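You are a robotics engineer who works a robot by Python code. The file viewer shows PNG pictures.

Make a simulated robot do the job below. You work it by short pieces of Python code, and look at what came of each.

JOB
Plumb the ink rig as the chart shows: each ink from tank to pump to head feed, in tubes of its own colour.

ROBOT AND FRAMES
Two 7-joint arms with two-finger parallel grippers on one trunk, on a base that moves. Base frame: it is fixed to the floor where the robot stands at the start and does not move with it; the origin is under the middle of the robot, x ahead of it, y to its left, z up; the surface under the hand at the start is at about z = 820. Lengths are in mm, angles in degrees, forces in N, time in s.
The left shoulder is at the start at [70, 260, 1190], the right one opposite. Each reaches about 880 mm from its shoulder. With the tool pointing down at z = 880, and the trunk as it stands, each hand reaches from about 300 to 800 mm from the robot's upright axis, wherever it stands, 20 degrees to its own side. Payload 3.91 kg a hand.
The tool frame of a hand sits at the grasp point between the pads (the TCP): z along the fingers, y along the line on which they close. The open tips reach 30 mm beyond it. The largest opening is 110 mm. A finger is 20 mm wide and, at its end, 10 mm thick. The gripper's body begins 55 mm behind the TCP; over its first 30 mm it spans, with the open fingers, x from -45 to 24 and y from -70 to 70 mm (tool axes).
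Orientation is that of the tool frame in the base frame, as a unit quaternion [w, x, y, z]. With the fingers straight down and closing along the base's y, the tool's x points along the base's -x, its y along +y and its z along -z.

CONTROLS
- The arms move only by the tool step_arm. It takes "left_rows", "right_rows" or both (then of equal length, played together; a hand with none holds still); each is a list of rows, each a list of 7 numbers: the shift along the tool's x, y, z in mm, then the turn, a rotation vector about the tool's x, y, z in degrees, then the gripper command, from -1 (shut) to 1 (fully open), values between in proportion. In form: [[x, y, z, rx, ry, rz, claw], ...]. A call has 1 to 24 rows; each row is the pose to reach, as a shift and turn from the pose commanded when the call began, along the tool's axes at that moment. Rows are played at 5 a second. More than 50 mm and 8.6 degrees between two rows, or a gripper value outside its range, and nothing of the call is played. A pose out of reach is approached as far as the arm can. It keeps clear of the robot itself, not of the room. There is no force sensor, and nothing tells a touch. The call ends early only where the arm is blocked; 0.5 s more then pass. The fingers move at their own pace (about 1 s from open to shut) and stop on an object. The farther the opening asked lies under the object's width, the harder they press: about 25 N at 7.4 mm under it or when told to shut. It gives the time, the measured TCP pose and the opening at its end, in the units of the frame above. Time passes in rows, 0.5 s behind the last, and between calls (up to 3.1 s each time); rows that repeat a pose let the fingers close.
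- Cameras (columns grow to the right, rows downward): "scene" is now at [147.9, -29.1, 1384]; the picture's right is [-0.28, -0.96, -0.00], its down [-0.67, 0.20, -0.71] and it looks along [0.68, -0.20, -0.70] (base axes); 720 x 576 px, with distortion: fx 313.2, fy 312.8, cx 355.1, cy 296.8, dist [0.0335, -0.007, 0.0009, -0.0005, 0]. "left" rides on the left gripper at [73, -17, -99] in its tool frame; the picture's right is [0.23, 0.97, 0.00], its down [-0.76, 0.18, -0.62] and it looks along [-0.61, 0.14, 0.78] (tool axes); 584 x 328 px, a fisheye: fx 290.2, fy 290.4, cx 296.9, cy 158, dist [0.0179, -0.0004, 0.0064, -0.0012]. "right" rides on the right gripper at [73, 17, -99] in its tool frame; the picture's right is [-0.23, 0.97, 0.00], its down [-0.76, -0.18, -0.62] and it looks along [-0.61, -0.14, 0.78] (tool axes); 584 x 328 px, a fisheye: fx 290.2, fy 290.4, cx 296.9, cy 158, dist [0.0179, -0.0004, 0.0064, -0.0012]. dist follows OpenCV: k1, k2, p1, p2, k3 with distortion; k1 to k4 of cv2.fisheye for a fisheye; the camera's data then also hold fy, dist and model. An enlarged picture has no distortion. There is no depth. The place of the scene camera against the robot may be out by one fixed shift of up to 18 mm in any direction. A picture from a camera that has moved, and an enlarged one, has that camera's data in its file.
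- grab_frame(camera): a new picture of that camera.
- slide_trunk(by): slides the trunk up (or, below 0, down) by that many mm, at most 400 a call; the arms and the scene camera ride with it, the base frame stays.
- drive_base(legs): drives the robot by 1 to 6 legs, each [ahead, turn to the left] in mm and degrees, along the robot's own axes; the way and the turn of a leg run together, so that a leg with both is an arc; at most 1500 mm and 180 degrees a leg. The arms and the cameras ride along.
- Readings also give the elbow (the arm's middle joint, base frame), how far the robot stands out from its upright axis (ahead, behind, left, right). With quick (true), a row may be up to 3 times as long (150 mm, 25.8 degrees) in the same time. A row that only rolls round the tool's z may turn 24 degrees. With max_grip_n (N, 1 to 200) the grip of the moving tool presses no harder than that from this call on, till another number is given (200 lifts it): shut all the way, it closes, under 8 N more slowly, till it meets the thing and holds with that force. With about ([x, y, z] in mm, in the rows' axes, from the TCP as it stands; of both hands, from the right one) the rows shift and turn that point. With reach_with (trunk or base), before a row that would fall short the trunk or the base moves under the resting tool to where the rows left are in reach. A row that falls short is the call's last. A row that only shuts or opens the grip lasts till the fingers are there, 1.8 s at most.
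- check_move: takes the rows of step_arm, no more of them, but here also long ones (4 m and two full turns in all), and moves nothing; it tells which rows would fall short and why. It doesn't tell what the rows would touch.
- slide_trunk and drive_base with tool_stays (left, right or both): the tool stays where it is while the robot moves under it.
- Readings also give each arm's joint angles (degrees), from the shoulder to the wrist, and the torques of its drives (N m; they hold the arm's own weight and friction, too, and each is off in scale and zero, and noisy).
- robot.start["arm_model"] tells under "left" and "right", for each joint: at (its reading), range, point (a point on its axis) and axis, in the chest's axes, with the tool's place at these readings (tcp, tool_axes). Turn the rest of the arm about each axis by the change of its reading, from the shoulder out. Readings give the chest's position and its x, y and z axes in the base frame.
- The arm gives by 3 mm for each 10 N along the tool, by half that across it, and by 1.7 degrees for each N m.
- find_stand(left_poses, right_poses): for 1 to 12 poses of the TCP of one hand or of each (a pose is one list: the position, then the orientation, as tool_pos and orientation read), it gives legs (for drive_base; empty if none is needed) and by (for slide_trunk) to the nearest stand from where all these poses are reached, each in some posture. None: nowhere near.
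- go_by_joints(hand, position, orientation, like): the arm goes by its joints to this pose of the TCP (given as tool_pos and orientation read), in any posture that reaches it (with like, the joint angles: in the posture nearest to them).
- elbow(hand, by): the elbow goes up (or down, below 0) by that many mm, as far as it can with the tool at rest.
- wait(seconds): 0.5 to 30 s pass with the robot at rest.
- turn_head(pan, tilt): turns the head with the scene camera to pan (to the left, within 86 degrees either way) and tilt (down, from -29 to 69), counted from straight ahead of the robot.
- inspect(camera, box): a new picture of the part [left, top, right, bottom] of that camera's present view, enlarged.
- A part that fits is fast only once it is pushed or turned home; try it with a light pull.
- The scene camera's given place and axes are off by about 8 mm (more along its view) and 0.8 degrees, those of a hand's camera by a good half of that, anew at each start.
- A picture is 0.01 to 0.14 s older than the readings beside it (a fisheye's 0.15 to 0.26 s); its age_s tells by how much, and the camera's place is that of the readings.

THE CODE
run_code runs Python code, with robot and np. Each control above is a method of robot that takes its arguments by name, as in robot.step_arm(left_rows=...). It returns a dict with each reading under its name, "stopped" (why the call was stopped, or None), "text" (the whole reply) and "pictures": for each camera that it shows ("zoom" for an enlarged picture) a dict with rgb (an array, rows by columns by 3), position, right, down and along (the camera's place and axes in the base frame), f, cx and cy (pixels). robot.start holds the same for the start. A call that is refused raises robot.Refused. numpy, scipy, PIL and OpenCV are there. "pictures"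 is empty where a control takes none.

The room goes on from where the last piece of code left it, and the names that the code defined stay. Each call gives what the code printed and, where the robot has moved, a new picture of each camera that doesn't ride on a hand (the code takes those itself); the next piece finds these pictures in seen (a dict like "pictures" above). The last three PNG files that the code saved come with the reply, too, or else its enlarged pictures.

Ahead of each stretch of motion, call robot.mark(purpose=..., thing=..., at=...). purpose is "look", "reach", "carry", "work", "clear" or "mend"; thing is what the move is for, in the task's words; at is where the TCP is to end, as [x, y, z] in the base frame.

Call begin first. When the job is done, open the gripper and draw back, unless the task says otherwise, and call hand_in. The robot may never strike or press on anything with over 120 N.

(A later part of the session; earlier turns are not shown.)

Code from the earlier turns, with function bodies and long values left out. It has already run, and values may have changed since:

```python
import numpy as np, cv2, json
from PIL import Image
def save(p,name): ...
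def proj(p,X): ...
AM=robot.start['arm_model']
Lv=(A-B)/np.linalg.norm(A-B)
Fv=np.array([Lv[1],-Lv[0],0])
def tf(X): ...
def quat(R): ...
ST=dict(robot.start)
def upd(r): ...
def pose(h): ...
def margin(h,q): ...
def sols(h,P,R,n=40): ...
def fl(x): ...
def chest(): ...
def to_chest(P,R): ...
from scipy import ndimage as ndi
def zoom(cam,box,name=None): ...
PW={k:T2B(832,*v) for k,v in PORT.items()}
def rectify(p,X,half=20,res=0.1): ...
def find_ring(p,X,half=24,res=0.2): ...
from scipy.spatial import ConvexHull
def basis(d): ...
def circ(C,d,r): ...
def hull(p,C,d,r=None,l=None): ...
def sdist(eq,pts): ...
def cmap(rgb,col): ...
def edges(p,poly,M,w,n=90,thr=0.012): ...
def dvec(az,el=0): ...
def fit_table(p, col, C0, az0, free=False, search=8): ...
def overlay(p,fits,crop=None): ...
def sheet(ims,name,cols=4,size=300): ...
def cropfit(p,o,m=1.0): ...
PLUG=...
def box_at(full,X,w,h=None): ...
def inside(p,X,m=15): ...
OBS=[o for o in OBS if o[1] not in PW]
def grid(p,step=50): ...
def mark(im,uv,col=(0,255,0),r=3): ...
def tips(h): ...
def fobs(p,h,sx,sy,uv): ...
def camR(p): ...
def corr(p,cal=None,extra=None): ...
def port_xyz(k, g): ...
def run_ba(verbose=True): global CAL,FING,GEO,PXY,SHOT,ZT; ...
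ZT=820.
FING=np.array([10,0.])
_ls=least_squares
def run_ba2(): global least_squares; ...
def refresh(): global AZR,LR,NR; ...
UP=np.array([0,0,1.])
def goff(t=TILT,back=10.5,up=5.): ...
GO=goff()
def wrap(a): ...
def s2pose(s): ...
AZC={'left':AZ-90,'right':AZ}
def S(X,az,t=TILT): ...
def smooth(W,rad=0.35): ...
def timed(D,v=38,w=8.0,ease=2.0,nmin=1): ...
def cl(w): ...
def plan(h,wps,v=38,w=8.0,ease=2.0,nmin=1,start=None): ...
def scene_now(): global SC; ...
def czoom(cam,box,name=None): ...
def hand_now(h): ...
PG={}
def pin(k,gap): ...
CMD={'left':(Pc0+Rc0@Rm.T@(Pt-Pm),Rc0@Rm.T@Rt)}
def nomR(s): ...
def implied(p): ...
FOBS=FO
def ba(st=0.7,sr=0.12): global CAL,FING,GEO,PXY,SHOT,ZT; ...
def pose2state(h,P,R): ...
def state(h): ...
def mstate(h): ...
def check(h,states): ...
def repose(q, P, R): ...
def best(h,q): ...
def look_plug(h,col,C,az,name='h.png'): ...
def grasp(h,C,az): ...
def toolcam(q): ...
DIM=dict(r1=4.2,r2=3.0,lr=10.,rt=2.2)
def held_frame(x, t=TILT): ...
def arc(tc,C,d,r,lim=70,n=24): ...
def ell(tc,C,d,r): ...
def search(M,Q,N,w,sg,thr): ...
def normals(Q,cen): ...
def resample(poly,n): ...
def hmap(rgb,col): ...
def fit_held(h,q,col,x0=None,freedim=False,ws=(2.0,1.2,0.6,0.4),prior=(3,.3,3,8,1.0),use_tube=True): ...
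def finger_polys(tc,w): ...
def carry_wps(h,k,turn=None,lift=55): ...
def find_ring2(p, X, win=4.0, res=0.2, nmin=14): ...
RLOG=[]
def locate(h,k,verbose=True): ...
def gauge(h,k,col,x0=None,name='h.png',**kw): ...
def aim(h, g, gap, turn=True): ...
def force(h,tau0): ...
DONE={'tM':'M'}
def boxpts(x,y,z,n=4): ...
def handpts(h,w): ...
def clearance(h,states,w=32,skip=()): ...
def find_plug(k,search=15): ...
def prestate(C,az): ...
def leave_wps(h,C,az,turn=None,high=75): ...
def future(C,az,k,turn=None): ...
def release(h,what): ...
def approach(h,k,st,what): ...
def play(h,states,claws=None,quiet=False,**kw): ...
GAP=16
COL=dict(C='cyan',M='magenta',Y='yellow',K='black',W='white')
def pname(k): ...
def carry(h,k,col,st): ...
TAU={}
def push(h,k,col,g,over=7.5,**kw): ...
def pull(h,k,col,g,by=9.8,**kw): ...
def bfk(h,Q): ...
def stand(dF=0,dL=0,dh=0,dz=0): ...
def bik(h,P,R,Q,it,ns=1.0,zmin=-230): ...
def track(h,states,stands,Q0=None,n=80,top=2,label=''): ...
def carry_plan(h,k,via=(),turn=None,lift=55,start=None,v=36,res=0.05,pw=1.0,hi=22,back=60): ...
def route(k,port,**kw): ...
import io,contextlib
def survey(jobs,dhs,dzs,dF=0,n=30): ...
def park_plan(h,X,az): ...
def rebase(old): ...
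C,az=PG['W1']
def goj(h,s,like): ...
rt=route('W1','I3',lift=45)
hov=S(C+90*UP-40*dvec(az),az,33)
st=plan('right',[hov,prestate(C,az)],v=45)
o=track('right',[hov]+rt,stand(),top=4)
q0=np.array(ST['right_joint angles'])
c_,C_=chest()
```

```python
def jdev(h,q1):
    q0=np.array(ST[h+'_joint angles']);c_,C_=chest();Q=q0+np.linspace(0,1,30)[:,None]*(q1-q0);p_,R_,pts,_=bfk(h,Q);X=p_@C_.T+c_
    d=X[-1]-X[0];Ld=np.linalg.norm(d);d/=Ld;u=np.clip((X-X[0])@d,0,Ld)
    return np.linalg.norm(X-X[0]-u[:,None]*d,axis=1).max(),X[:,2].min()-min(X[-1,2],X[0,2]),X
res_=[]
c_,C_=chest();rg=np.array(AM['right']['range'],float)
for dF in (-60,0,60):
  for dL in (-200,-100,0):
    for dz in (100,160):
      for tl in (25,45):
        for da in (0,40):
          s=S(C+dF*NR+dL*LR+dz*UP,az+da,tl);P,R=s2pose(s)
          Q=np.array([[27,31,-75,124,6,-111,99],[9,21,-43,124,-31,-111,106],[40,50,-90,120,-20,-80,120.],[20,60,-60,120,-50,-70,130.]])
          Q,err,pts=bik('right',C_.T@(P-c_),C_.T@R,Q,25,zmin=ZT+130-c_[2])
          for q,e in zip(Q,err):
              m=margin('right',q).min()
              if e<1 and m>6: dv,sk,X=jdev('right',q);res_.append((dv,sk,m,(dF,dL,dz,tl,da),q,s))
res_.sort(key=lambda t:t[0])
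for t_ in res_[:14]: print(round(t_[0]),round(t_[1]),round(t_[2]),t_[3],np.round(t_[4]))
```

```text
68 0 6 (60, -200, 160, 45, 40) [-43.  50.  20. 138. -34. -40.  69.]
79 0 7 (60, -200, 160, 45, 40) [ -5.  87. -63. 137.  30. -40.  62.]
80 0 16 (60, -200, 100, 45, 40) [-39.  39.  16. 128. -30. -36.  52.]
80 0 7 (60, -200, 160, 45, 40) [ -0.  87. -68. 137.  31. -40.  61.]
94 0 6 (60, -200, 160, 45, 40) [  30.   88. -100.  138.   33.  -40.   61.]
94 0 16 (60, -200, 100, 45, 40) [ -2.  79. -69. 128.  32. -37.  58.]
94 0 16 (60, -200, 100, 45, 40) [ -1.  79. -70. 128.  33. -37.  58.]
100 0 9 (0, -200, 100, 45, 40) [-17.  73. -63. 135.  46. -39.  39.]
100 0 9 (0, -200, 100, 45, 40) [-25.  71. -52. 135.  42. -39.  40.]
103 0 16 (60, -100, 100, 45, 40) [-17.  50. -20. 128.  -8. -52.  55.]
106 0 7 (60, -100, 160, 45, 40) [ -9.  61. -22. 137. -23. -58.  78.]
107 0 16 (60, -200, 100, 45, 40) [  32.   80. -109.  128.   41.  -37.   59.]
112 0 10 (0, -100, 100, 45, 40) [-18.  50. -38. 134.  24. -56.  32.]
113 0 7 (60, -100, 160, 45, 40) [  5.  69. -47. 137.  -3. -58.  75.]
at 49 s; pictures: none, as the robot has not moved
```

```python
cand=[t_ for t_ in res_ if t_[0]<170 and t_[3][2]==100]
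cand.sort(key=lambda t:np.hypot(t[3][0],t[3][1])+2*t[3][4]+t[0]*.3)
for t_ in cand[:8]: print(round(t_[0]),round(t_[1]),round(t_[2]),t_[3],np.round(t_[4]))
t_=cand[0];st=plan('right',[S(C+50*UP-15*dvec(az),az,27),prestate(C,az)],v=25,start=t_[5])
o=track('right',list(st)+rt,stand(),Q0=t_[4]);print(clearance('right',[t_[5]]+list(st),110))
```

```text
160 0 14 (0, 0, 100, 45, 40) [  38.   44. -108.  127.   70.  -69.   29.]
162 0 22 (60, 0, 100, 45, 40) [ 17.  50. -58. 122.   2. -63.  64.]
170 0 22 (60, 0, 100, 45, 40) [ 27.  53. -73. 122.   7. -63.  69.]
112 0 10 (0, -100, 100, 45, 40) [-18.  50. -38. 134.  24. -56.  32.]
103 0 16 (60, -100, 100, 45, 40) [-17.  50. -20. 128.  -8. -52.  55.]
121 0 16 (60, -100, 100, 45, 40) [ 10.  66. -66. 128.  19. -52.  60.]
125 0 16 (60, -100, 100, 45, 40) [ 16.  67. -74. 128.  22. -52.  60.]
136 0 16 (60, -100, 100, 45, 40) [  40.   67. -107.  128.   34.  -52.   62.]
 right margin -20 J,row [5 2] start [ 31.  42. -98. 127.  71. -70.  22.] end [ 36. -14.  46.  85.  69. -55. -76.] elbow z 172
{'fing-rig': (186.1, 0), 'fing-table': (25.0, 9), 'fing-plug': (205.7, 0), 'body-rig': (207.1, 0), 'body-table': (96.4, 9), 'body-plug': (230.2, 9)}
at 49 s; pictures: none, as the robot has not moved
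```

```python
bestc=None
for t_ in cand[1:6]:
    st=plan('right',[S(C+45*UP-12*dvec(az),az,25),prestate(C,az)],v=25,start=t_[5])
    o=track('right',list(st)+rt,stand(),Q0=t_[4],label=str(t_[3]))
    if bestc is None or o[0][0]>bestc[0]+2: bestc=(o[0][0],t_,st)
_,t_,st=bestc;print(t_[3],clearance('right',[t_[5]]+list(st),110))
assert bestc[0]>5
goj('right',t_[5],t_[4])
print(check('right',st),check('right',list(st[::2])+rt[1:]))
```

```text
(60, 0, 100, 45, 40) right margin 16 J,row [ 6 13] start [ 17.  49. -58. 123.   3. -65.  64.] end [ 12.  12.   6.  91.  22. -85.  11.] elbow z 190
(60, 0, 100, 45, 40) right margin 16 J,row [ 6 13] start [ 27.  52. -73. 123.   7. -65.  70.] end [ 11.  13.   8.  92.   8. -85.  23.] elbow z 188
(0, -100, 100, 45, 40) right margin -8 J,row [ 2 13] start [-18.  47. -37. 134.  26. -58.  30.] end [ 36. -14.  46.  85.  69. -55. -76.] elbow z 184
(60, -100, 100, 45, 40) right margin -50 J,row [5 3] start [-16.  49. -21. 128.  -8. -55.  55.] end [ 13.  11.   5.  90.  36. -84.  -2.] elbow z 191
(60, -100, 100, 45, 40) right margin 15 J,row [ 6 13] start [ 10.  64. -66. 128.  19. -55.  60.] end [ 13.  11.   5.  90.  33. -84.   1.] elbow z 191
(60, 0, 100, 45, 40) {'fing-rig': (126.1, 0), 'fing-table': (25.0, 9), 'fing-plug': (164.1, 0), 'body-rig': (147.2, 0), 'body-table': (96.4, 9), 'body-plug': (185.2, 0)}
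Traceback (most recent call last):
  File "code47", line 9, in <module>
    goj('right',t_[5],t_[4])
    ~~~^^^^^^^^^^^^^^^^^^^^^
  File "code42", line 6, in goj
    P,R=s2pose(s);r=upd(robot.go_by_joints(hand=h,position=fl(P),orientation=quat(R),like=fl(like)))
                        ~~~~~~~~~~~~~~~~~~^^^^^^^^^^^^^^^^^^^^^^^^^^^^^^^^^^^^^^^^^^^^^^^^^^^^^^^^^
Refused: it found no way there; nothing moved
at 49 s; pictures: scene
```

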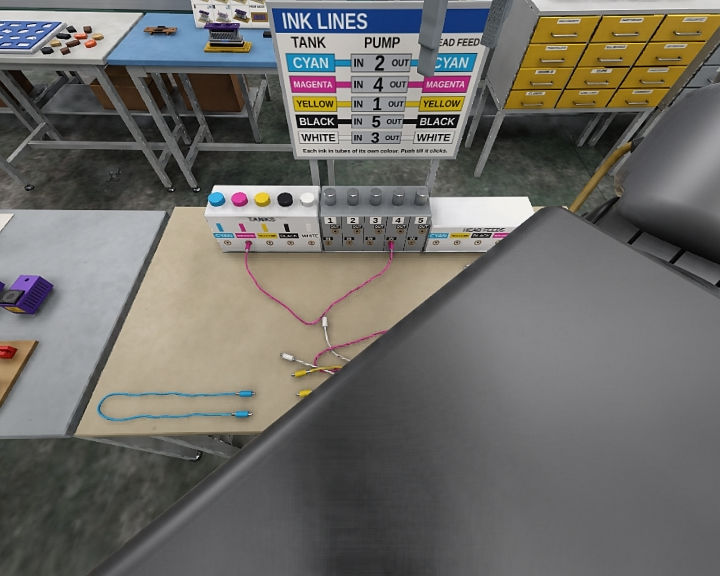

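```python
print(tf(jdev('right',t_[4])[2])[::4])
cand=[t_ for t_ in res_ if t_[0]<140]
cand.sort(key=lambda t:np.hypot(t[3][0],t[3][1])+t[3][2]+2*t[3][4]+t[0]*.6)
for t_ in cand:
    st=plan('right',[S(C+45*UP-12*dvec(az),az,25),prestate(C,az)],v=30,start=t_[5])
    with contextlib.redirect_stdout(io.StringIO()): o=track('right',list(st)+rt,stand(),Q0=t_[4])
    if o[0][0]<8: continue
    try:
        goj('right',t_[5],t_[4]);print('went',t_[3],np.round(t_[4]));break
    except robot.Refused as e: print(t_[3],round(t_[0]),np.round(t_[4]),e)
print(check('right',st),check('right',list(st[::2])+rt[1:]))
```

```text
[[ 668.8  -79.2 1398.4]
 [ 725.1 -101.1 1330.6]
 [ 762.4 -102.8 1254.6]
 [ 780.   -84.9 1177.9]
 [ 777.5  -50.8 1106.1]
 [ 754.2   -5.  1042.8]
 [ 709.4   47.2  990.6]
 [ 642.9  100.4  951.8]]
None t 51.9 err [-1.1  1.  -0.3] q [  8.  66. -64. 128.  19. -52.  59.] elbow [399.9, -541.4, 1192.5]
went (60, -100, 100, 45, 40) [ 10.  66. -66. 128.  19. -52.  60.]
every row is in reach every row is in reach
at 52 s; pictures: scene
```

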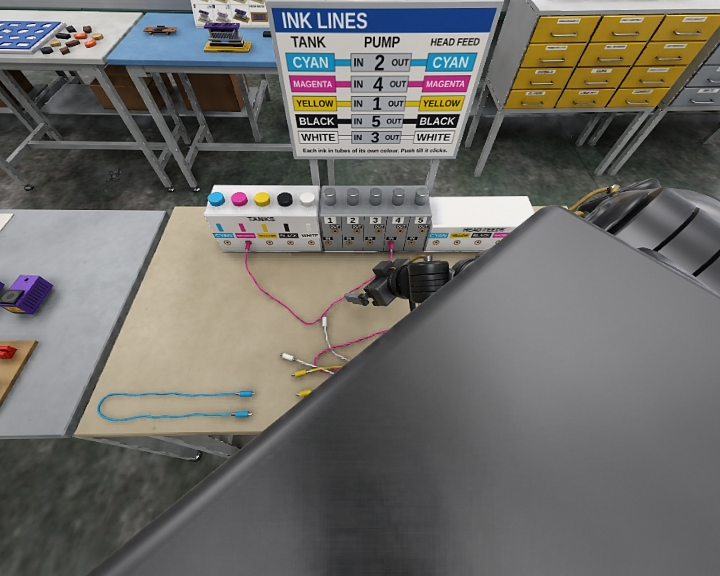

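```python
def collect(h,plugs=(),rmax=420):
    H=hand_now(h);n=0
    for kk,X in PW.items():
        if kk in DONE or not inside(H,X,14) or np.linalg.norm(X-H['position'])>rmax: continue
        q=czoom(h,box_at(H,X,90));o=find_ring2(q,X,win=7)
        if o and o['n']>125 and o['rms']<0.15: OBS.append((q['raw'],kk,o['uv']));print(kk,tf(o['X'])-tf(X),o['r'],end='; ')
    print();return H
H=collect('right');save(H,'a.png')
play('right',st,cl(26))
C,az=look_plug('right','W',*PG['W1'])
H=collect('right')
fa=czoom('right',[235,85,285,155]);fb=czoom('right',[295,70,345,140])
P_,R_=implied(fa);w_=ST['right_width']/2
Image.fromarray(np.hstack([mark(grid(f),proj(f,[P_+R_@np.array([x*FING[0],y*(w_+FING[1]),30]) for x in(1,-1) for y in(1,-1)])) for f in (fa,fb)])).save('b.png')
```

```text
tW [ 0.   4.1 -2.3] [9.7 6.8]; I1 [ 0.   4.  -2.2] [9.8 6.7]; O1 [-0.   4.  -1.7] [9.8 6.7]; I2 [-0.   3.8 -1.9] [9.8 6.7]; I3 [ 0.   3.3 -1.7] [9.9 6.7]; O4 [ 0.   2.9 -0.9] [9.8 6.8]; I5 [ 0.   2.3 -1.2] [9.9 6.7]; O5 [ 0.   2.4 -0.5] [9.8 6.8]; 
right rows 9 t 54.3 err [-0.3 -2.3  0.4 -0.2  0.2] w 26.3 q [  25.   28.  -78.  109.   59. -100.   50.]
hand cam: along 1.67 side 1.25 daz 0.2 rms 0.27 n 89 best-cmd [-0.6 -1.3  0.2]
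at 54 s; pictures: scene, a.png, h.png, b.png
```

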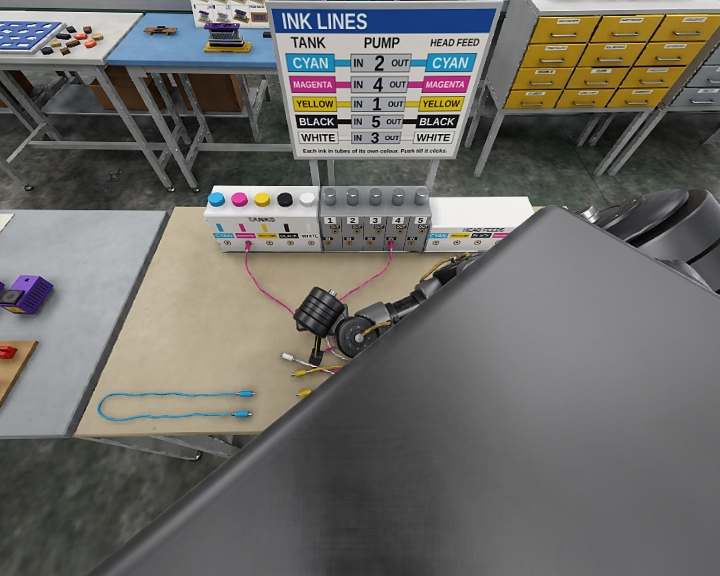

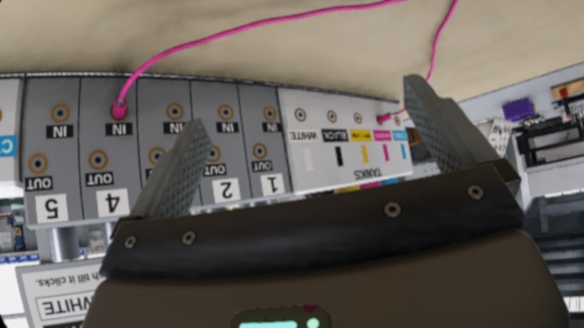

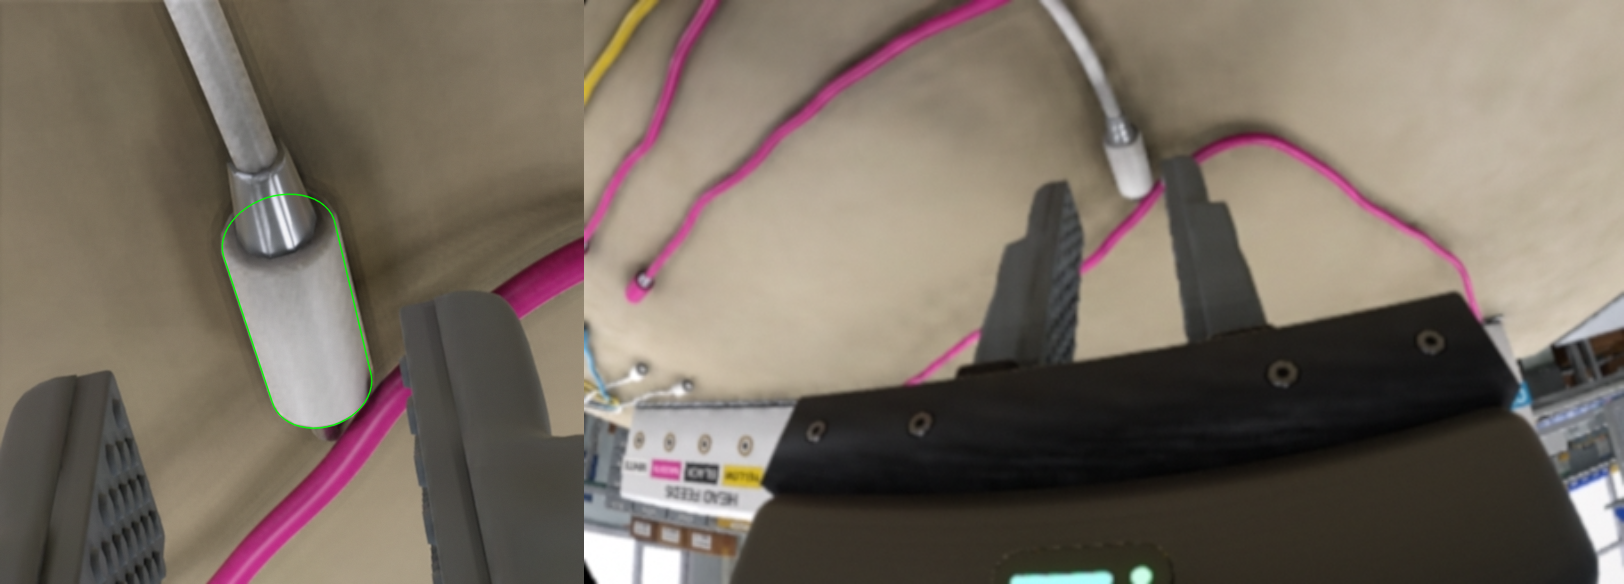

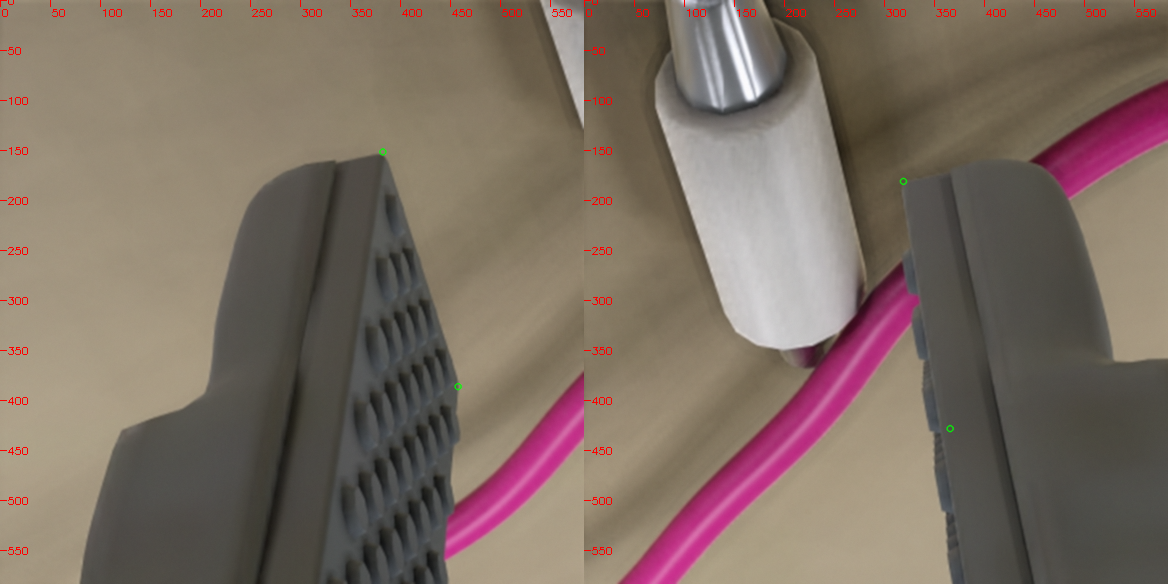

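```python
FOBS.append((fa['raw'],'right',implied(fa),w_,1,-1,np.array([384,151.])))
FOBS.append((fa['raw'],'right',implied(fa),w_,-1,-1,np.array([458,392.])))
FOBS.append((fb['raw'],'right',implied(fb),w_,1,1,np.array([318,180.])))
H=hand_now('right')
q=czoom('right',box_at(H,PW['hY'],120))
for kk in('hY','hK','hM','hW'):
    q=czoom('right',box_at(H,PW[kk],70));o=find_ring2(q,PW[kk],win=9)
    if o: print(kk,tf(o['X'])-tf(PW[kk]),o['n'],o['rms']);OBS.append((q['raw'],kk,o['uv']))
for i in (0,1,4):
    for kk,q,o in RLOG[i][2]:
        if o['n']>130: OBS.append((q['raw'],kk,o['uv']))
np.set_printoptions(precision=2)
ba(st=1.0,sr=0.15)
C,az=look_plug('right','W',*PG['W1'])
```

```text
hY [-0.   1.7  0. ] 144 0.07516751191128801
hK [0.  2.2 0. ] 144 0.09326415641147401
hM [ 0.   2.5 -0. ] 144 0.11642092643034507
hW [ 0.   2.6 -0.2] 144 0.1224120381686209
cost 45.759887791097206 395
{'scene': array([ -3.26,   6.01, -12.29,  -0.05,   0.25,   0.17]), 'left': array([-3.5 ,  0.27,  2.53, -0.45,  0.19, -0.69]), 'right': array([-2.25,  2.81, -4.65, -0.07, -0.15,  0.01]), 'shift': array([-7.08,  3.13, -0.54])}
GEO [ 814.68    4.52  863.53   -0.4    59.99  168.91 -190.9   -21.99   47.04] ZT 818.7667584313009 FING [9.83 0.74]
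sd [3.44 4.02 5.07 0.12 0.12 0.11 0.24 0.3  0.34 0.11 0.08 0.06 0.29 0.34
 0.39 0.12 0.1  0.07 3.74 3.45 5.31 0.48 0.39 0.42 0.06 0.02 0.14 0.16
 0.07 0.08 0.42 0.06 0.1 ]
('scene', array([-0.75, -0.5 ,  0.08, -0.02,  0.02, -0.02])) 44 0.07 ('C3', array([ 0.23, -0.22]))
('scene', array([ 0.47,  0.76, -0.08,  0.01, -0.01,  0.  ])) 36 0.09 ('W3', array([-0.1 ,  0.33]))
('left', array([ 0.1 ,  0.73, -0.56, -0.03, -0.09, -0.05])) 10 0.08 ('W2', array([ 0.13, -0.24]))
('right', array([-0.26, -0.03, -0.79,  0.  ,  0.16, -0.01])) 18 0.09 ('C3', array([ 0.27, -0.08]))
('left', array([ 0.67,  0.3 ,  1.34, -0.04, -0.02,  0.15])) 6 0.03 ('tK', array([0.01, 0.06]))
('right', array([ 0.58, -2.86,  0.07,  0.11, -0.14, -0.  ])) 8 0.07 ('I3', array([-0.13,  0.01]))
('right', array([-0.27,  0.51, -0.35, -0.07,  0.1 , -0.1 ])) 4 0.06 ('hY', array([ 0.1 , -0.01]))
('left', array([ 0.87, -0.33,  0.2 , -0.15,  0.01,  0.03])) 4 0.01 ('tY', array([0.02, 0.  ]))
('left', array([-0.2 , -0.83, -0.23, -0.06,  0.03,  0.02])) 4 0.01 ('tW', array([0.  , 0.02]))
('left', array([-0.13, -0.46,  0.47, -0.02, -0.02, -0.04])) 4 0.01 ('tK', array([ 0.02, -0.01]))
fleft 7 0.08 ('left', array([-0.05,  0.21]))
fright 7 0.11 ('right', array([ 0.02, -0.35]))
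fscene 3 0.64 ('left', array([ 1.02, -0.66]))
hand cam: along 1.71 side 1.24 daz 0.2 rms 0.22 n 87 best-cmd [-0.63 -1.34  0.23]
at 54 s; pictures: h.png
```

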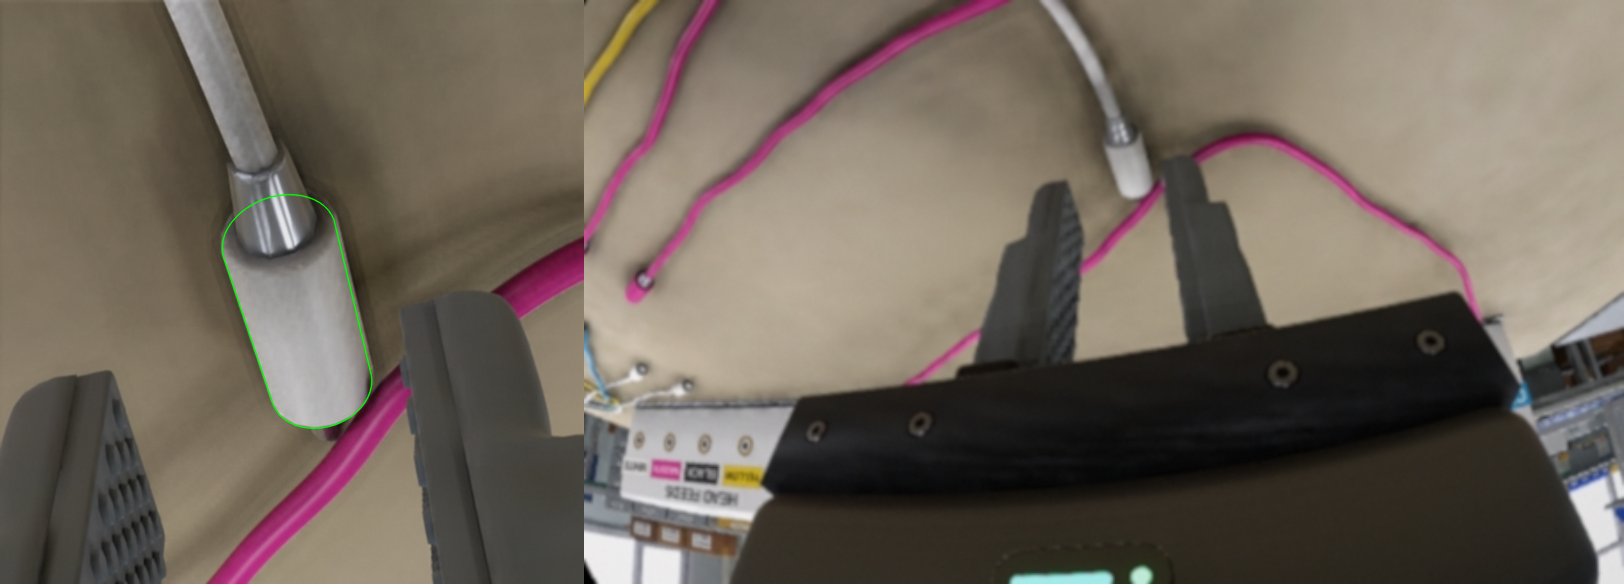

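```python
grasp('right',C,az)
def held_now(h,col,name='h.png',**kw):
    H=hand_now(h);q=czoom(h,box_at(H,state(h)[:3],110));o=fit_held(h,q,col,**kw)
    print('held',o['x'],o['n'],'rms %.3f'%o['rms']);Image.fromarray(np.hstack([o['im'],q['rgb']])).save(name);return o
o=held_now('right','W')
```

```text
right rows 6 t 56.0 err [ 0.88  0.5   1.06 -0.28  0.25] w 10.7 q [ 19.  24. -68. 103.  60. -94.  40.]
held [-3.93  0.15  2.08  1.25 -0.02] (71, 29, 20) rms 0.038
at 56 s; pictures: scene, h.png
```

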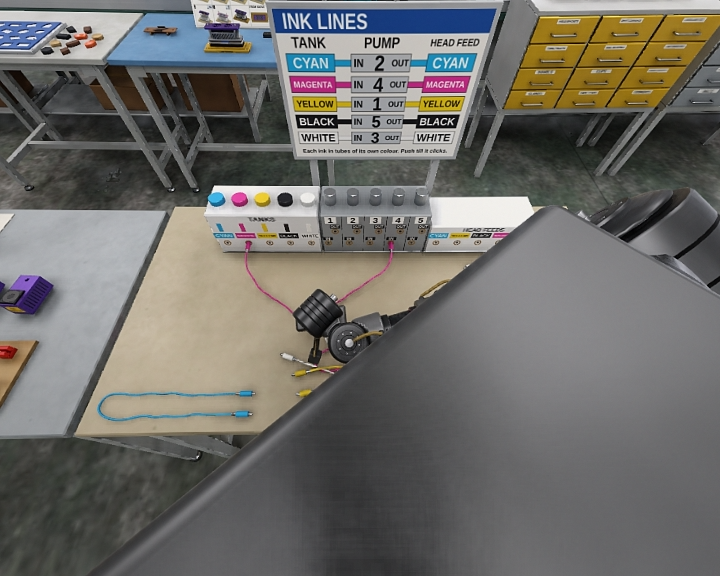

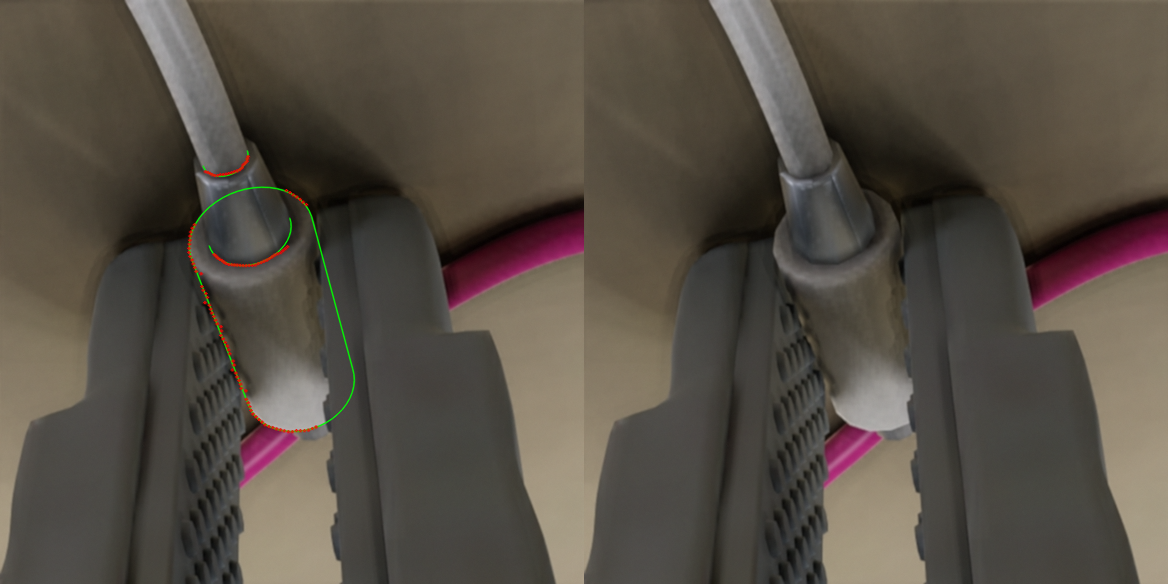

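```python
def fit_held(h,q,col,x0=None,ws=(2.0,1.2,0.6,0.4),prior=(3,.2,.6,6,.8),mean=None,use_tube=True,eb=0.1):
    tc=toolcam(q);M=ndi.gaussian_filter(hmap(q['rgb'],col),0.8);mm=np.linalg.norm(GO-tc['position'])/tc['f']
    fp=finger_polys(tc,ST[h+'_width']);y=np.zeros(8)
    if x0 is not None: y[:5]=x0
    mean=np.array([0,SIDE[h],0.3,0,0]) if mean is None else mean
    dm=np.array([DIM[k] for k in('r1','lr','rt')]);sg=0 if col in 'WK' else 1
    free=lambda Q:np.all([sdist(e,Q)>0.3/mm for e in fp],0)
    for w in ws:
        C,d=held_frame(y[:5]);poly,_=hull(tc,C,d);Q=resample(poly,160);N=normals(Q,Q.mean(0))
        cone=ConvexHull(proj(tc,np.vstack([circ(C-13*d,d,dm[0]),circ(C-(13+dm[1])*d,d,DIM['r2']),circ(C-40*d,d,3)]))).equations
        ok=free(Q)&(sdist(cone,Q)>0.5/mm);E0=search(M,Q[ok],N[ok],w/mm,sg,0.008)
        Q=arc(tc,C-13*d,d,dm[0],80,40);N=normals(Q,proj(tc,C-13*d)[0]);E1=search(M,Q,N,w/mm,-1,0.008)
        Q=arc(tc,C-(13+dm[1])*d,d,dm[2],70,20);N=normals(Q,proj(tc,C-(13+dm[1])*d)[0]);E2=search(M,Q,N,min(w,1)/mm,1,0.008)
        if not use_tube: E2=E2[:0]
        def f(y):
            C,d=held_frame(y[:5])
            e=np.r_[sdist(hull(tc,C,d)[1],E0)*mm-y[5],sdist(ell(tc,C-13*d,d,dm[0]),E1)*mm-y[6],sdist(ell(tc,C-(13+dm[1])*d,d,dm[2]),E2)*mm-y[7]]
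            s=0.08*max(1,w*2);e=np.sign(e)*s*np.sqrt(np.log1p((e/s)**2))
            return np.r_[e/0.25,(y[:5]-mean)/np.array(prior),y[5:]/eb]
        o=_ls(f,y);y=o.x
    x=y[:5];C,d=held_frame(x);im=q['rgb'].copy()
    cv2.polylines(im,[np.round(hull(tc,C,d)[0]*16).astype(np.int32)],True,(0,255,0),1,cv2.LINE_AA,4)
    for cc,r in((C-13*d,dm[0]),(C-(13+dm[1])*d,dm[2])): cv2.polylines(im,[np.round(arc(tc,cc,d,r,90)*16).astype(np.int32)],False,(0,255,0),1,cv2.LINE_AA,4)
    for E in(E0,E1,E2): mark(im,E,(255,0,0) if col!='M' else (0,0,255),1) if len(E) else None
    sd=np.sqrt(np.diag(np.linalg.inv(o.jac.T@o.jac)))
    return dict(x=x,C=C,d=d,eb=y[5:],im=im,n=(len(E0),len(E1),len(E2)),rms=np.median(np.abs(o.fun[:-8]))*.25,sd=sd[:5])
SIDE={'left':-0.15,'right':0.0}
o=held_now('right','W');print(o['eb'],o['sd'],ST['right_joint torques'])
HX=o['x']
def carry_plan(h,k,via=(),turn=None,lift=55,start=None,v=36,res=0.05,pw=1.0,hi=22,back=60,drawback=0):
    s0=state(h) if start is None else start;az1=s0[3]+(wrap(AZR-s0[3]) if turn is None else turn+wrap(AZR-s0[3]-turn))
    pts=[s0[:3]+lift*UP-drawback*dvec(s0[3])]+[np.array(x) for x in via]+[pin(k,GAP+back)+UP*hi]
    if len(pts)==2: pts.insert(1,(pts[0]+pts[1])/2)
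    d=np.r_[0,np.cumsum([np.linalg.norm(b_-a_) for a_,b_ in zip(pts[:-1],pts[1:])])];d=(d/d[-1])**pw*(1-res)
    return plan(h,[S(x,s0[3]+u*(az1-s0[3])) for x,u in zip(pts,d)]+[S(pin(k,GAP),az1)],v=v,start=s0)
def carry(h,k,col,st,x0=None,**kw):
    w=ST[h+'_width'];assert 9<w<13.5,w
    cl_=clearance(h,st,11);print(len(st),cl_);assert min(v[0] for kk,v in cl_.items() if kk!='fing-table')>4
    ck=check(h,st);assert ck=='every row is in reach',ck
    robot.mark(purpose='carry',thing=f'{COL[col]} tube to the {pname(k)}',at=fl(s2pose(S(pin(k,0),AZR))[0]))
    play(h,st);return gauge(h,k,col,x0,**kw)
g=carry('right','I3','W',carry_plan('right','I3',lift=45,drawback=10,v=26),HX)
```

```text
held [-2.21 -0.05  0.74  1.88  0.13] (70, 28, 20) rms 0.046
[ 0.1   0.07 -0.02] [0.63 0.1  0.48 0.41 0.24] [12.14, 3.02, 3.55, 4.43, 0.33, 0.02, 0.0]
14 {'fing-rig': (21.1, 13), 'fing-table': (6.8, 0), 'fing-plug': (36.6, 13), 'body-rig': (22.1, 13), 'body-table': (78.2, 0), 'body-plug': (74.6, 13)}
right rows 14 t 60.0 err [-1.47 -0.41 -0.24 -0.02  0.08] w 10.7 q [ 13.  10.  -1.  92.  59. -84. -20.]
rings [('tW', 144), ('I1', 144), ('I2', 144), ('I3', 52), ('I4', 60), ('I5', 144)] res 0.4 seen-cmd [-2.38 -0.61 -0.15] [ 0.07 -0.02 -0.01]
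held [-2.   -0.06  0.65  2.    0.33] (68, 37, 20) rms 0.049 | shoulder [-20.39  -0.57   0.95] tip [-11.39  -0.52   1.26] yaw 0.3 pitch 2.0
at 60 s; pictures: scene, h.png
```

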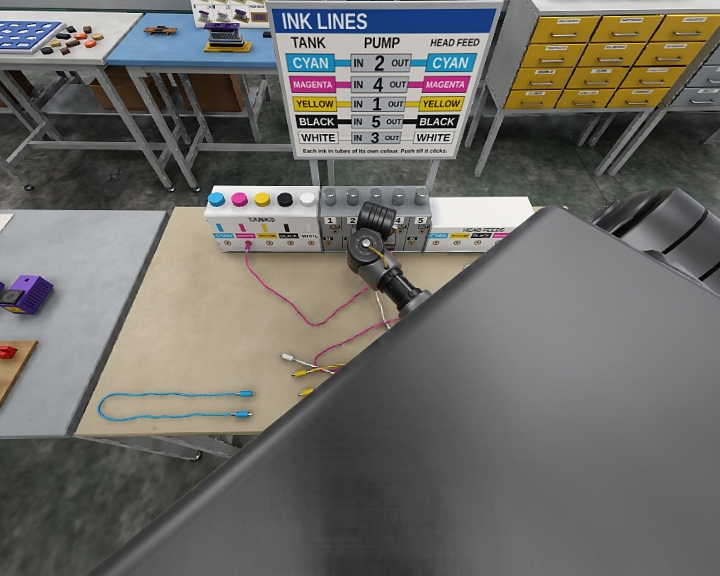

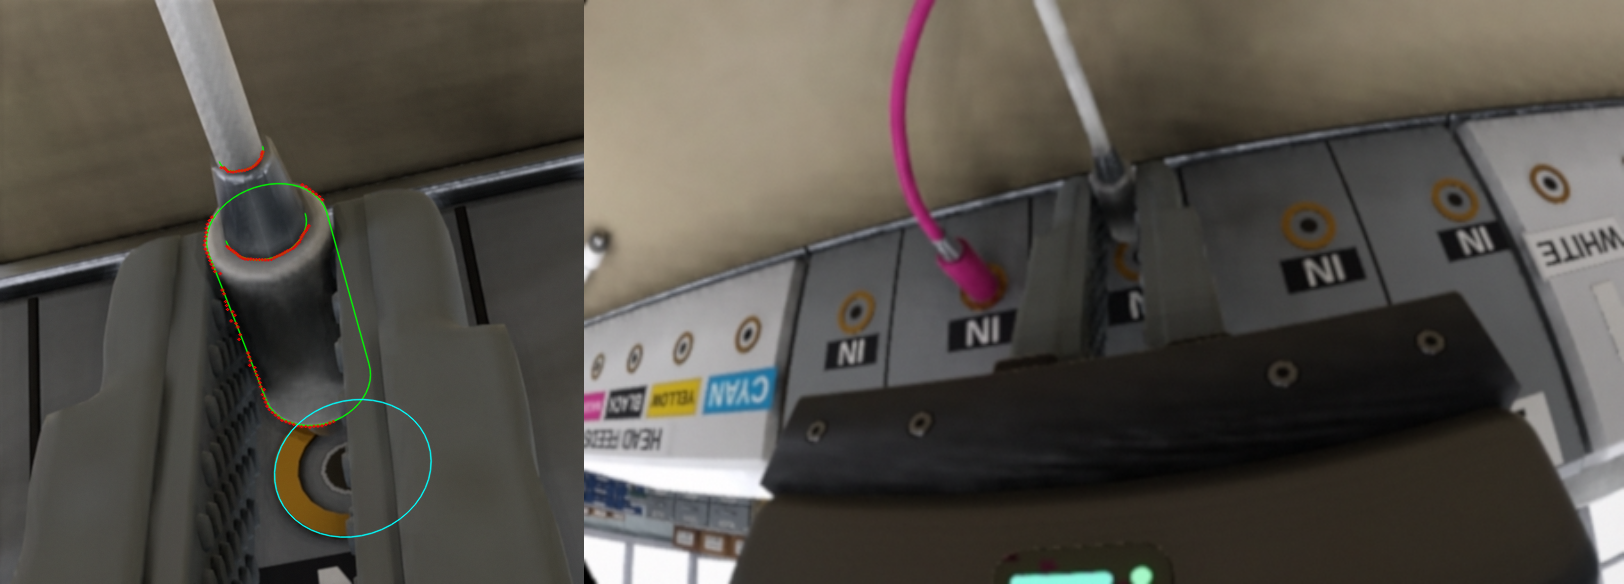

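```python
def aim(h,g,gap,turn=True):
    s=state(h).copy();yaw=np.degrees(np.arctan2(g['dd'][1],g['dd'][0]));pit=np.degrees(np.arcsin(g['dd'][2]))
    dy=-yaw if (turn and abs(yaw)>1.0) else 0;dp=min(-pit,12) if (turn and pit<-1.5) else 0
    tip=g['tip']+22*np.array([0,np.radians(dy),np.radians(dp)])
    s[:3]+=NR*(-gap-g['sh'][0])-LR*tip[1]-UP*tip[2];s[3]+=dy;s[4]+=dp
    return s
def seat(h,k,col,g,**kw):
    g=push(h,k,col,g,**kw)
    if g['sh'][0]>-0.9 and np.hypot(*g['tip'][1:])<1.3: g=pull(h,k,col,g,**kw)
    return g
g['tip'][2]-=0.3
g=seat('right','I3','W',g)
```

```text
right rows 6 t 61.6 err [-8.54 -0.44  0.99 -0.11 -0.99] w 10.7 q [ 16.   8.   5.  87.  54. -83. -21.]
rings [('I1', 144), ('O1', 98), ('I2', 144), ('O2', 42), ('I4', 64), ('O4', 38)] res 0.9 seen-cmd [-8.65 -0.49  0.24] [0.49 0.61 0.1 ]
held [-1.81 -0.08  0.6   3.69  0.22] (69, 38, 20) rms 0.055 | shoulder [1.07 0.14 0.41] tip [10.06  0.19  0.87] yaw 0.3 pitch 2.9
force [17.95  1.42  0.29]
right rows 3 t 62.8 err [ 1.29 -0.5   0.96 -0.17  0.22] w 10.7 q [ 15.   8.   4.  89.  55. -82. -21.]
rings [('tW', 144), ('I1', 144), ('O1', 94), ('I2', 144), ('O2', 38), ('I4', 62), ('O4', 38), ('I5', 144), ('O5', 144)] res 0.5 seen-cmd [ 0.55 -0.3   0.12] [-0.   -0.07 -0.09]
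held [-1.68 -0.1   0.68  2.96  0.28] (69, 37, 20) rms 0.047 | shoulder [0.96 0.16 0.55] tip [9.95 0.19 1.02] yaw 0.2 pitch 3.0
force [-1.83  0.32  0.22]
HOLDS I3
at 63 s; pictures: scene, h.png
```

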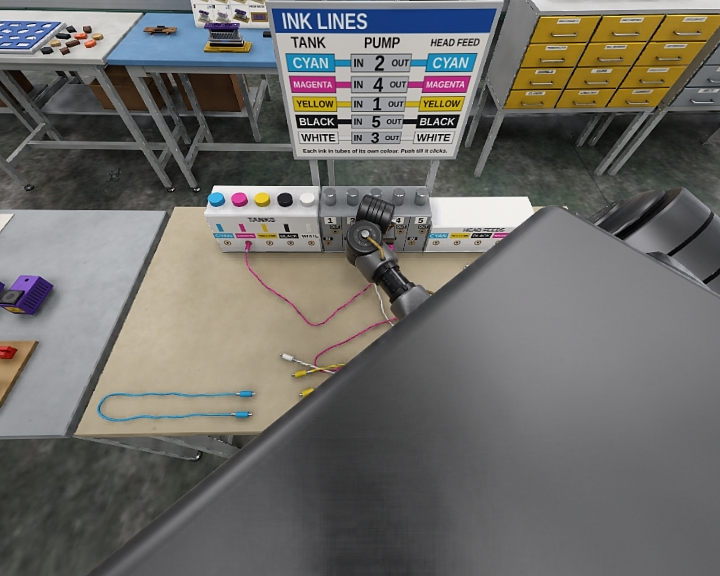

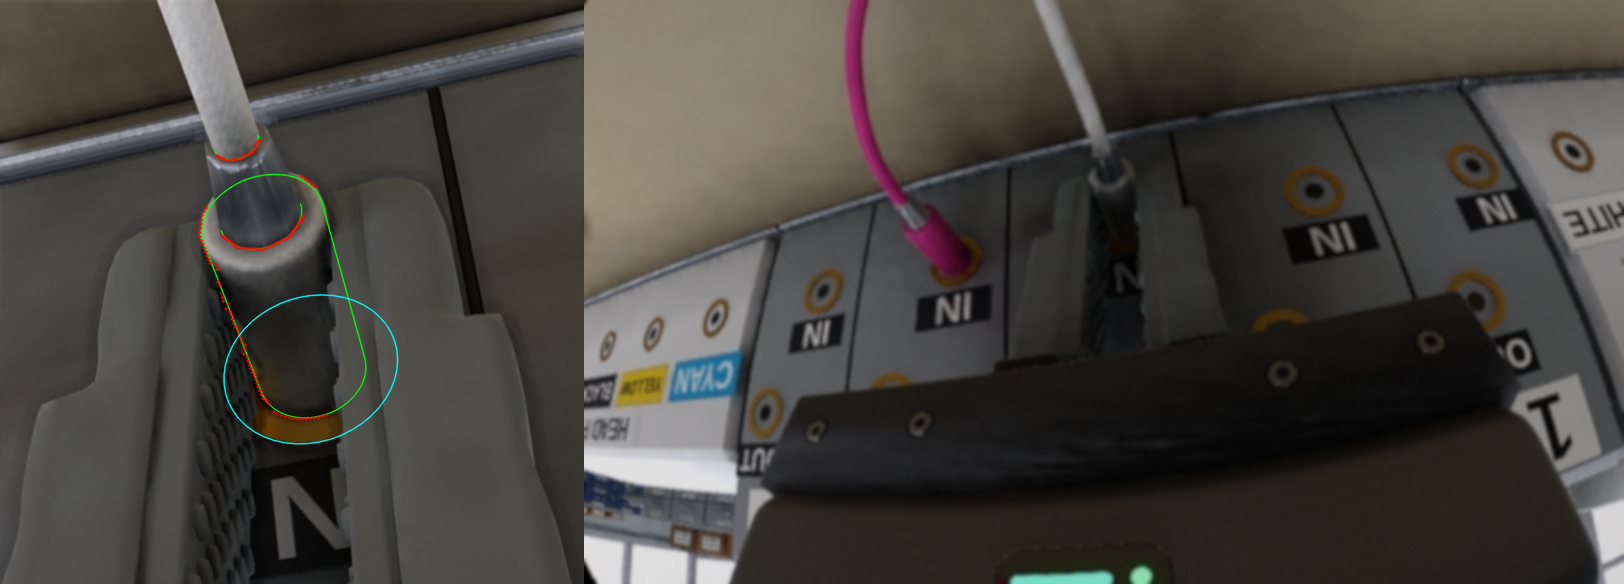

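```python
SOFF=-1.7*Fv+3.7*Lv
def find_plug(k,search=15,name='s.png'):
    Sn=scene_now();C,az=PG[k];C=C-SOFF;C[2]=ZT+6;p=czoom('scene',box_at(Sn,C,120,96));o=fit_table(p,PLUG[k][0],C,az,search=search)
    print(k,'scene',tf(o['C']+SOFF),'az %.1f'%wrap(o['az']-AZR),'moved',np.linalg.norm(o['C']-C).round(1),'rms %.2f n %d'%(o['rms'],o['n']))
    PG[k]=(o['C']+SOFF,o['az']);Image.fromarray(overlay(p,[o])).save(name);return PG[k]
def look_plug(h,col,C,az,name='h.png',trust=0.5):
    H=hand_now(h);B=best(h,H);H=repose(H,*B);p=repose(czoom(h,box_at(H,C,100)),*B)
    o=fit_table(p,col,C,az,search=9)
    d=o['C']-C;print('hand cam: along %.2f side %.2f daz %.1f rms %.2f n %d'%(d@dvec(az),d@dvec(az+90),o['az']-az,o['rms'],o['n']),'best-cmd',B[0]-CMD[h][0])
    im=overlay(p,[o]);big=cv2.resize(H['rgb'],None,fx=584/328,fy=584/328)[:584]
    Image.fromarray(np.hstack([im,big])).save(name)
    al=d@dvec(az);cut=np.clip(al,-2.5,2.5)*(1-trust)
    return o['C']-cut*dvec(az)-(B[0]-CMD[h][0]),az+0.7*(o['az']-az)
def pull(h,k,col,g,by=None,**kw):
    if by is None: by=float(np.clip((g['F'][0]+4.5)*0.5,9.0,12.5))
    s0=state(h);play(h,[s0-np.r_[NR*u*by,0,0] for u in (.4,.8,1)])
    g2=gauge(h,k,col,g['x'],**kw);g2['F']=force(h,TAU[h]);print('force',g2['F'])
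    if g2['sh'][0]>-0.8 and g2['F'][0]<-1.5: DONE[k]=col;print('HOLDS',k)
    return g2
def prep(h,k,port,last,turn=None,ckw={},high=75,**kw):
    C,az=PG[k];st=plan(h,leave_wps(h,C,az,turn,high),**kw);az=st[-1][3]
    s0=S(C,az);fut=[s0]+list(carry_plan(h,port,start=s0,**ckw));fut.append(S(pin(port,-9),fut[-1][3]))
    print(len(st),clearance(h,st,skip=[last]));a_=check(h,st);b_=check(h,list(st[1::3])+[st[-1]]+fut[:1]+fut[1:-1:2]+fut[-1:]);print(a_,'|',b_)
    return st,a_==b_=='every row is in reach'
find_plug('W2')
st,ok=prep('right','W2','tW','I3',high=55)
```

```text
W2 scene [483.19 213.4  824.77] az 68.5 moved 1.2 rms 0.06 n 87
14 {'fing-rig': (7.0, 0), 'fing-table': (25.0, 13), 'fing-plug': (28.6, 0), 'body-rig': (8.0, 0), 'body-table': (96.4, 13), 'body-plug': (75.5, 0)}
every row is in reach | every row is in reach
at 63 s; pictures: scene, s.png
```

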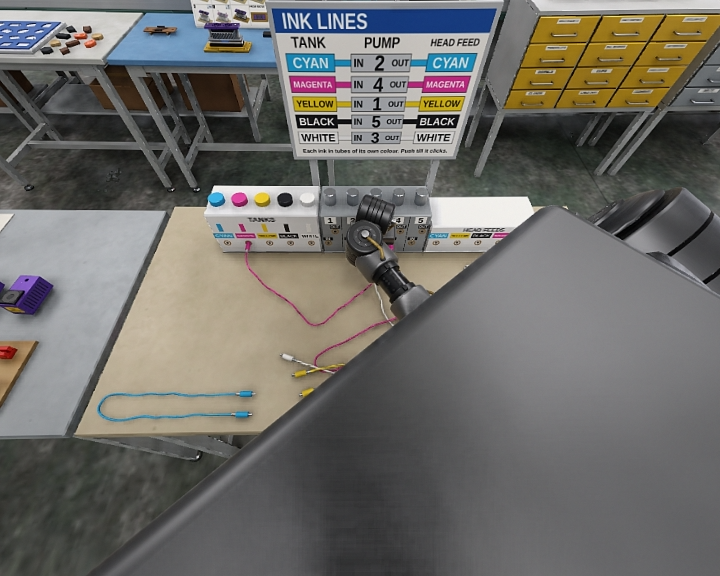

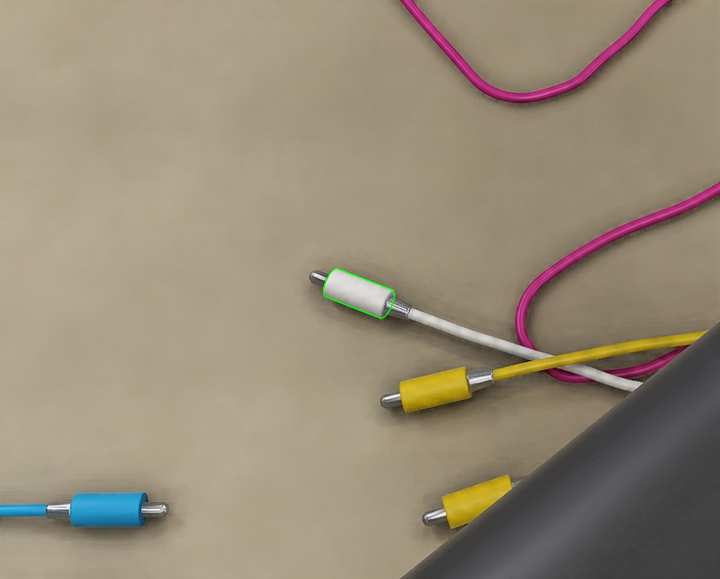

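```python
release('right','white plug in pump 3 IN')
C,az=approach('right','W2',st,'white tube, second plug');print(ST['right_elbow'])
```

```text
right rows 14 t 67.2 err [ 0.44  0.89  0.39 -0.21 -0.11] w 32.0 q [ -4.  -0. -32. 112.  46. -84. -43.]
hand cam: along -0.88 side -0.57 daz -0.2 rms 0.09 n 86 best-cmd [0.24 0.01 0.41]
[243.1, -224.1, 992.9]
at 67 s; pictures: scene, h.png
```

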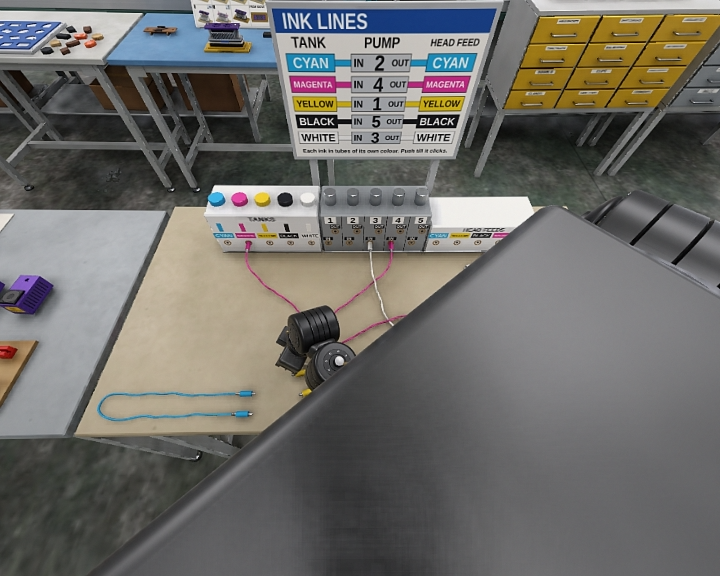

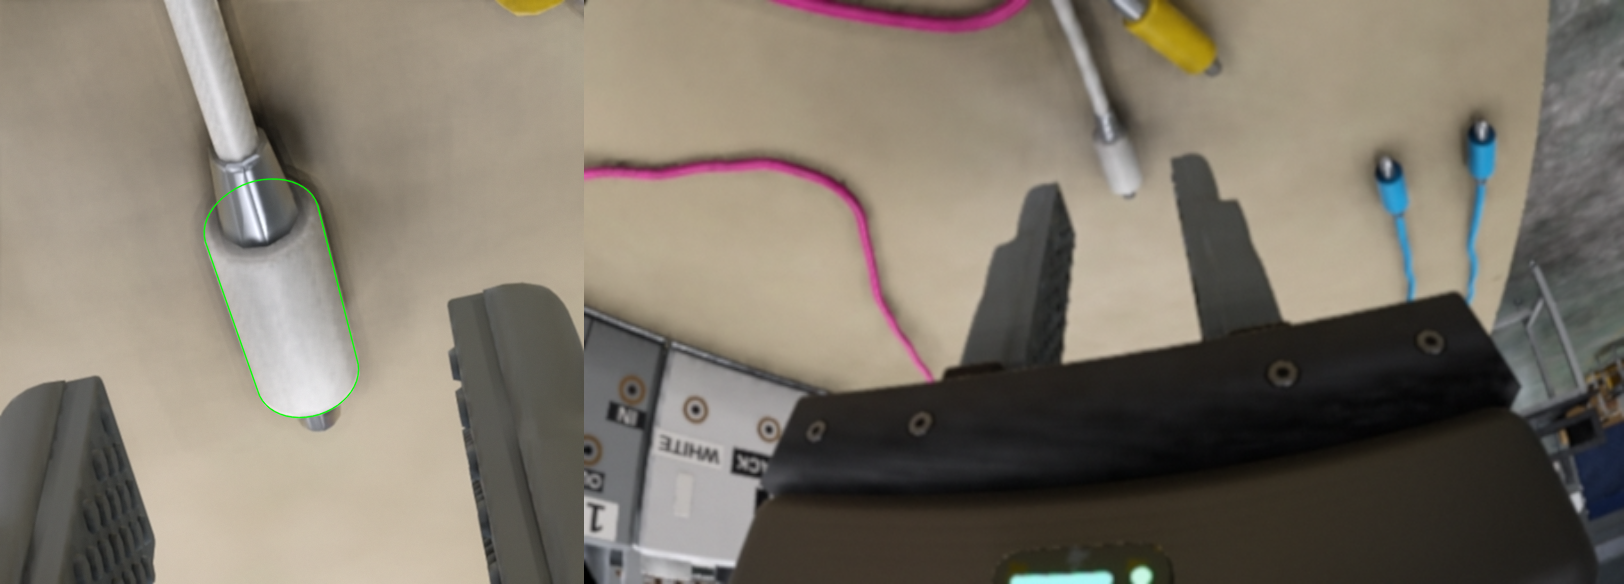

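```python
grasp('right',C,az)
o=held_now('right','W','a.png')
g=carry('right','tW','W',carry_plan('right','tW',lift=40,v=28,hi=12),o['x'])
```

```text
right rows 6 t 69.0 err [ 0.52  0.27  0.1  -0.2  -0.1 ] w 10.9 q [ -7.  -9. -23. 107.  39. -78. -48.]
held [ 1.18 -0.11  0.82  0.67  0.6 ] (64, 25, 18) rms 0.061
14 {'fing-rig': (21.1, 13), 'fing-table': (7.4, 0), 'fing-plug': (141.8, 13), 'body-rig': (22.1, 13), 'body-table': (78.8, 0), 'body-plug': (121.4, 13)}
right rows 14 t 72.3 err [ 0.61  0.83  0.74  0.17 -0.01] w 11.0 q [ 28.   2. -16.  70.  54. -79.  -0.]
rings [('tM', 60), ('tY', 144), ('tK', 144), ('tW', 44), ('I1', 110), ('I2', 144), ('I3', 100)] res 0.7 seen-cmd [-0.3  -1.03 -0.6 ] [-0.06  0.08  0.21]
held [ 2.03 -0.05  0.48  0.56  0.07] (56, 40, 15) rms 0.059 | shoulder [-14.29  -0.99  -0.01] tip [-5.29 -0.95  0.07] yaw 0.3 pitch 0.5
at 72 s; pictures: scene, a.png, h.png
```

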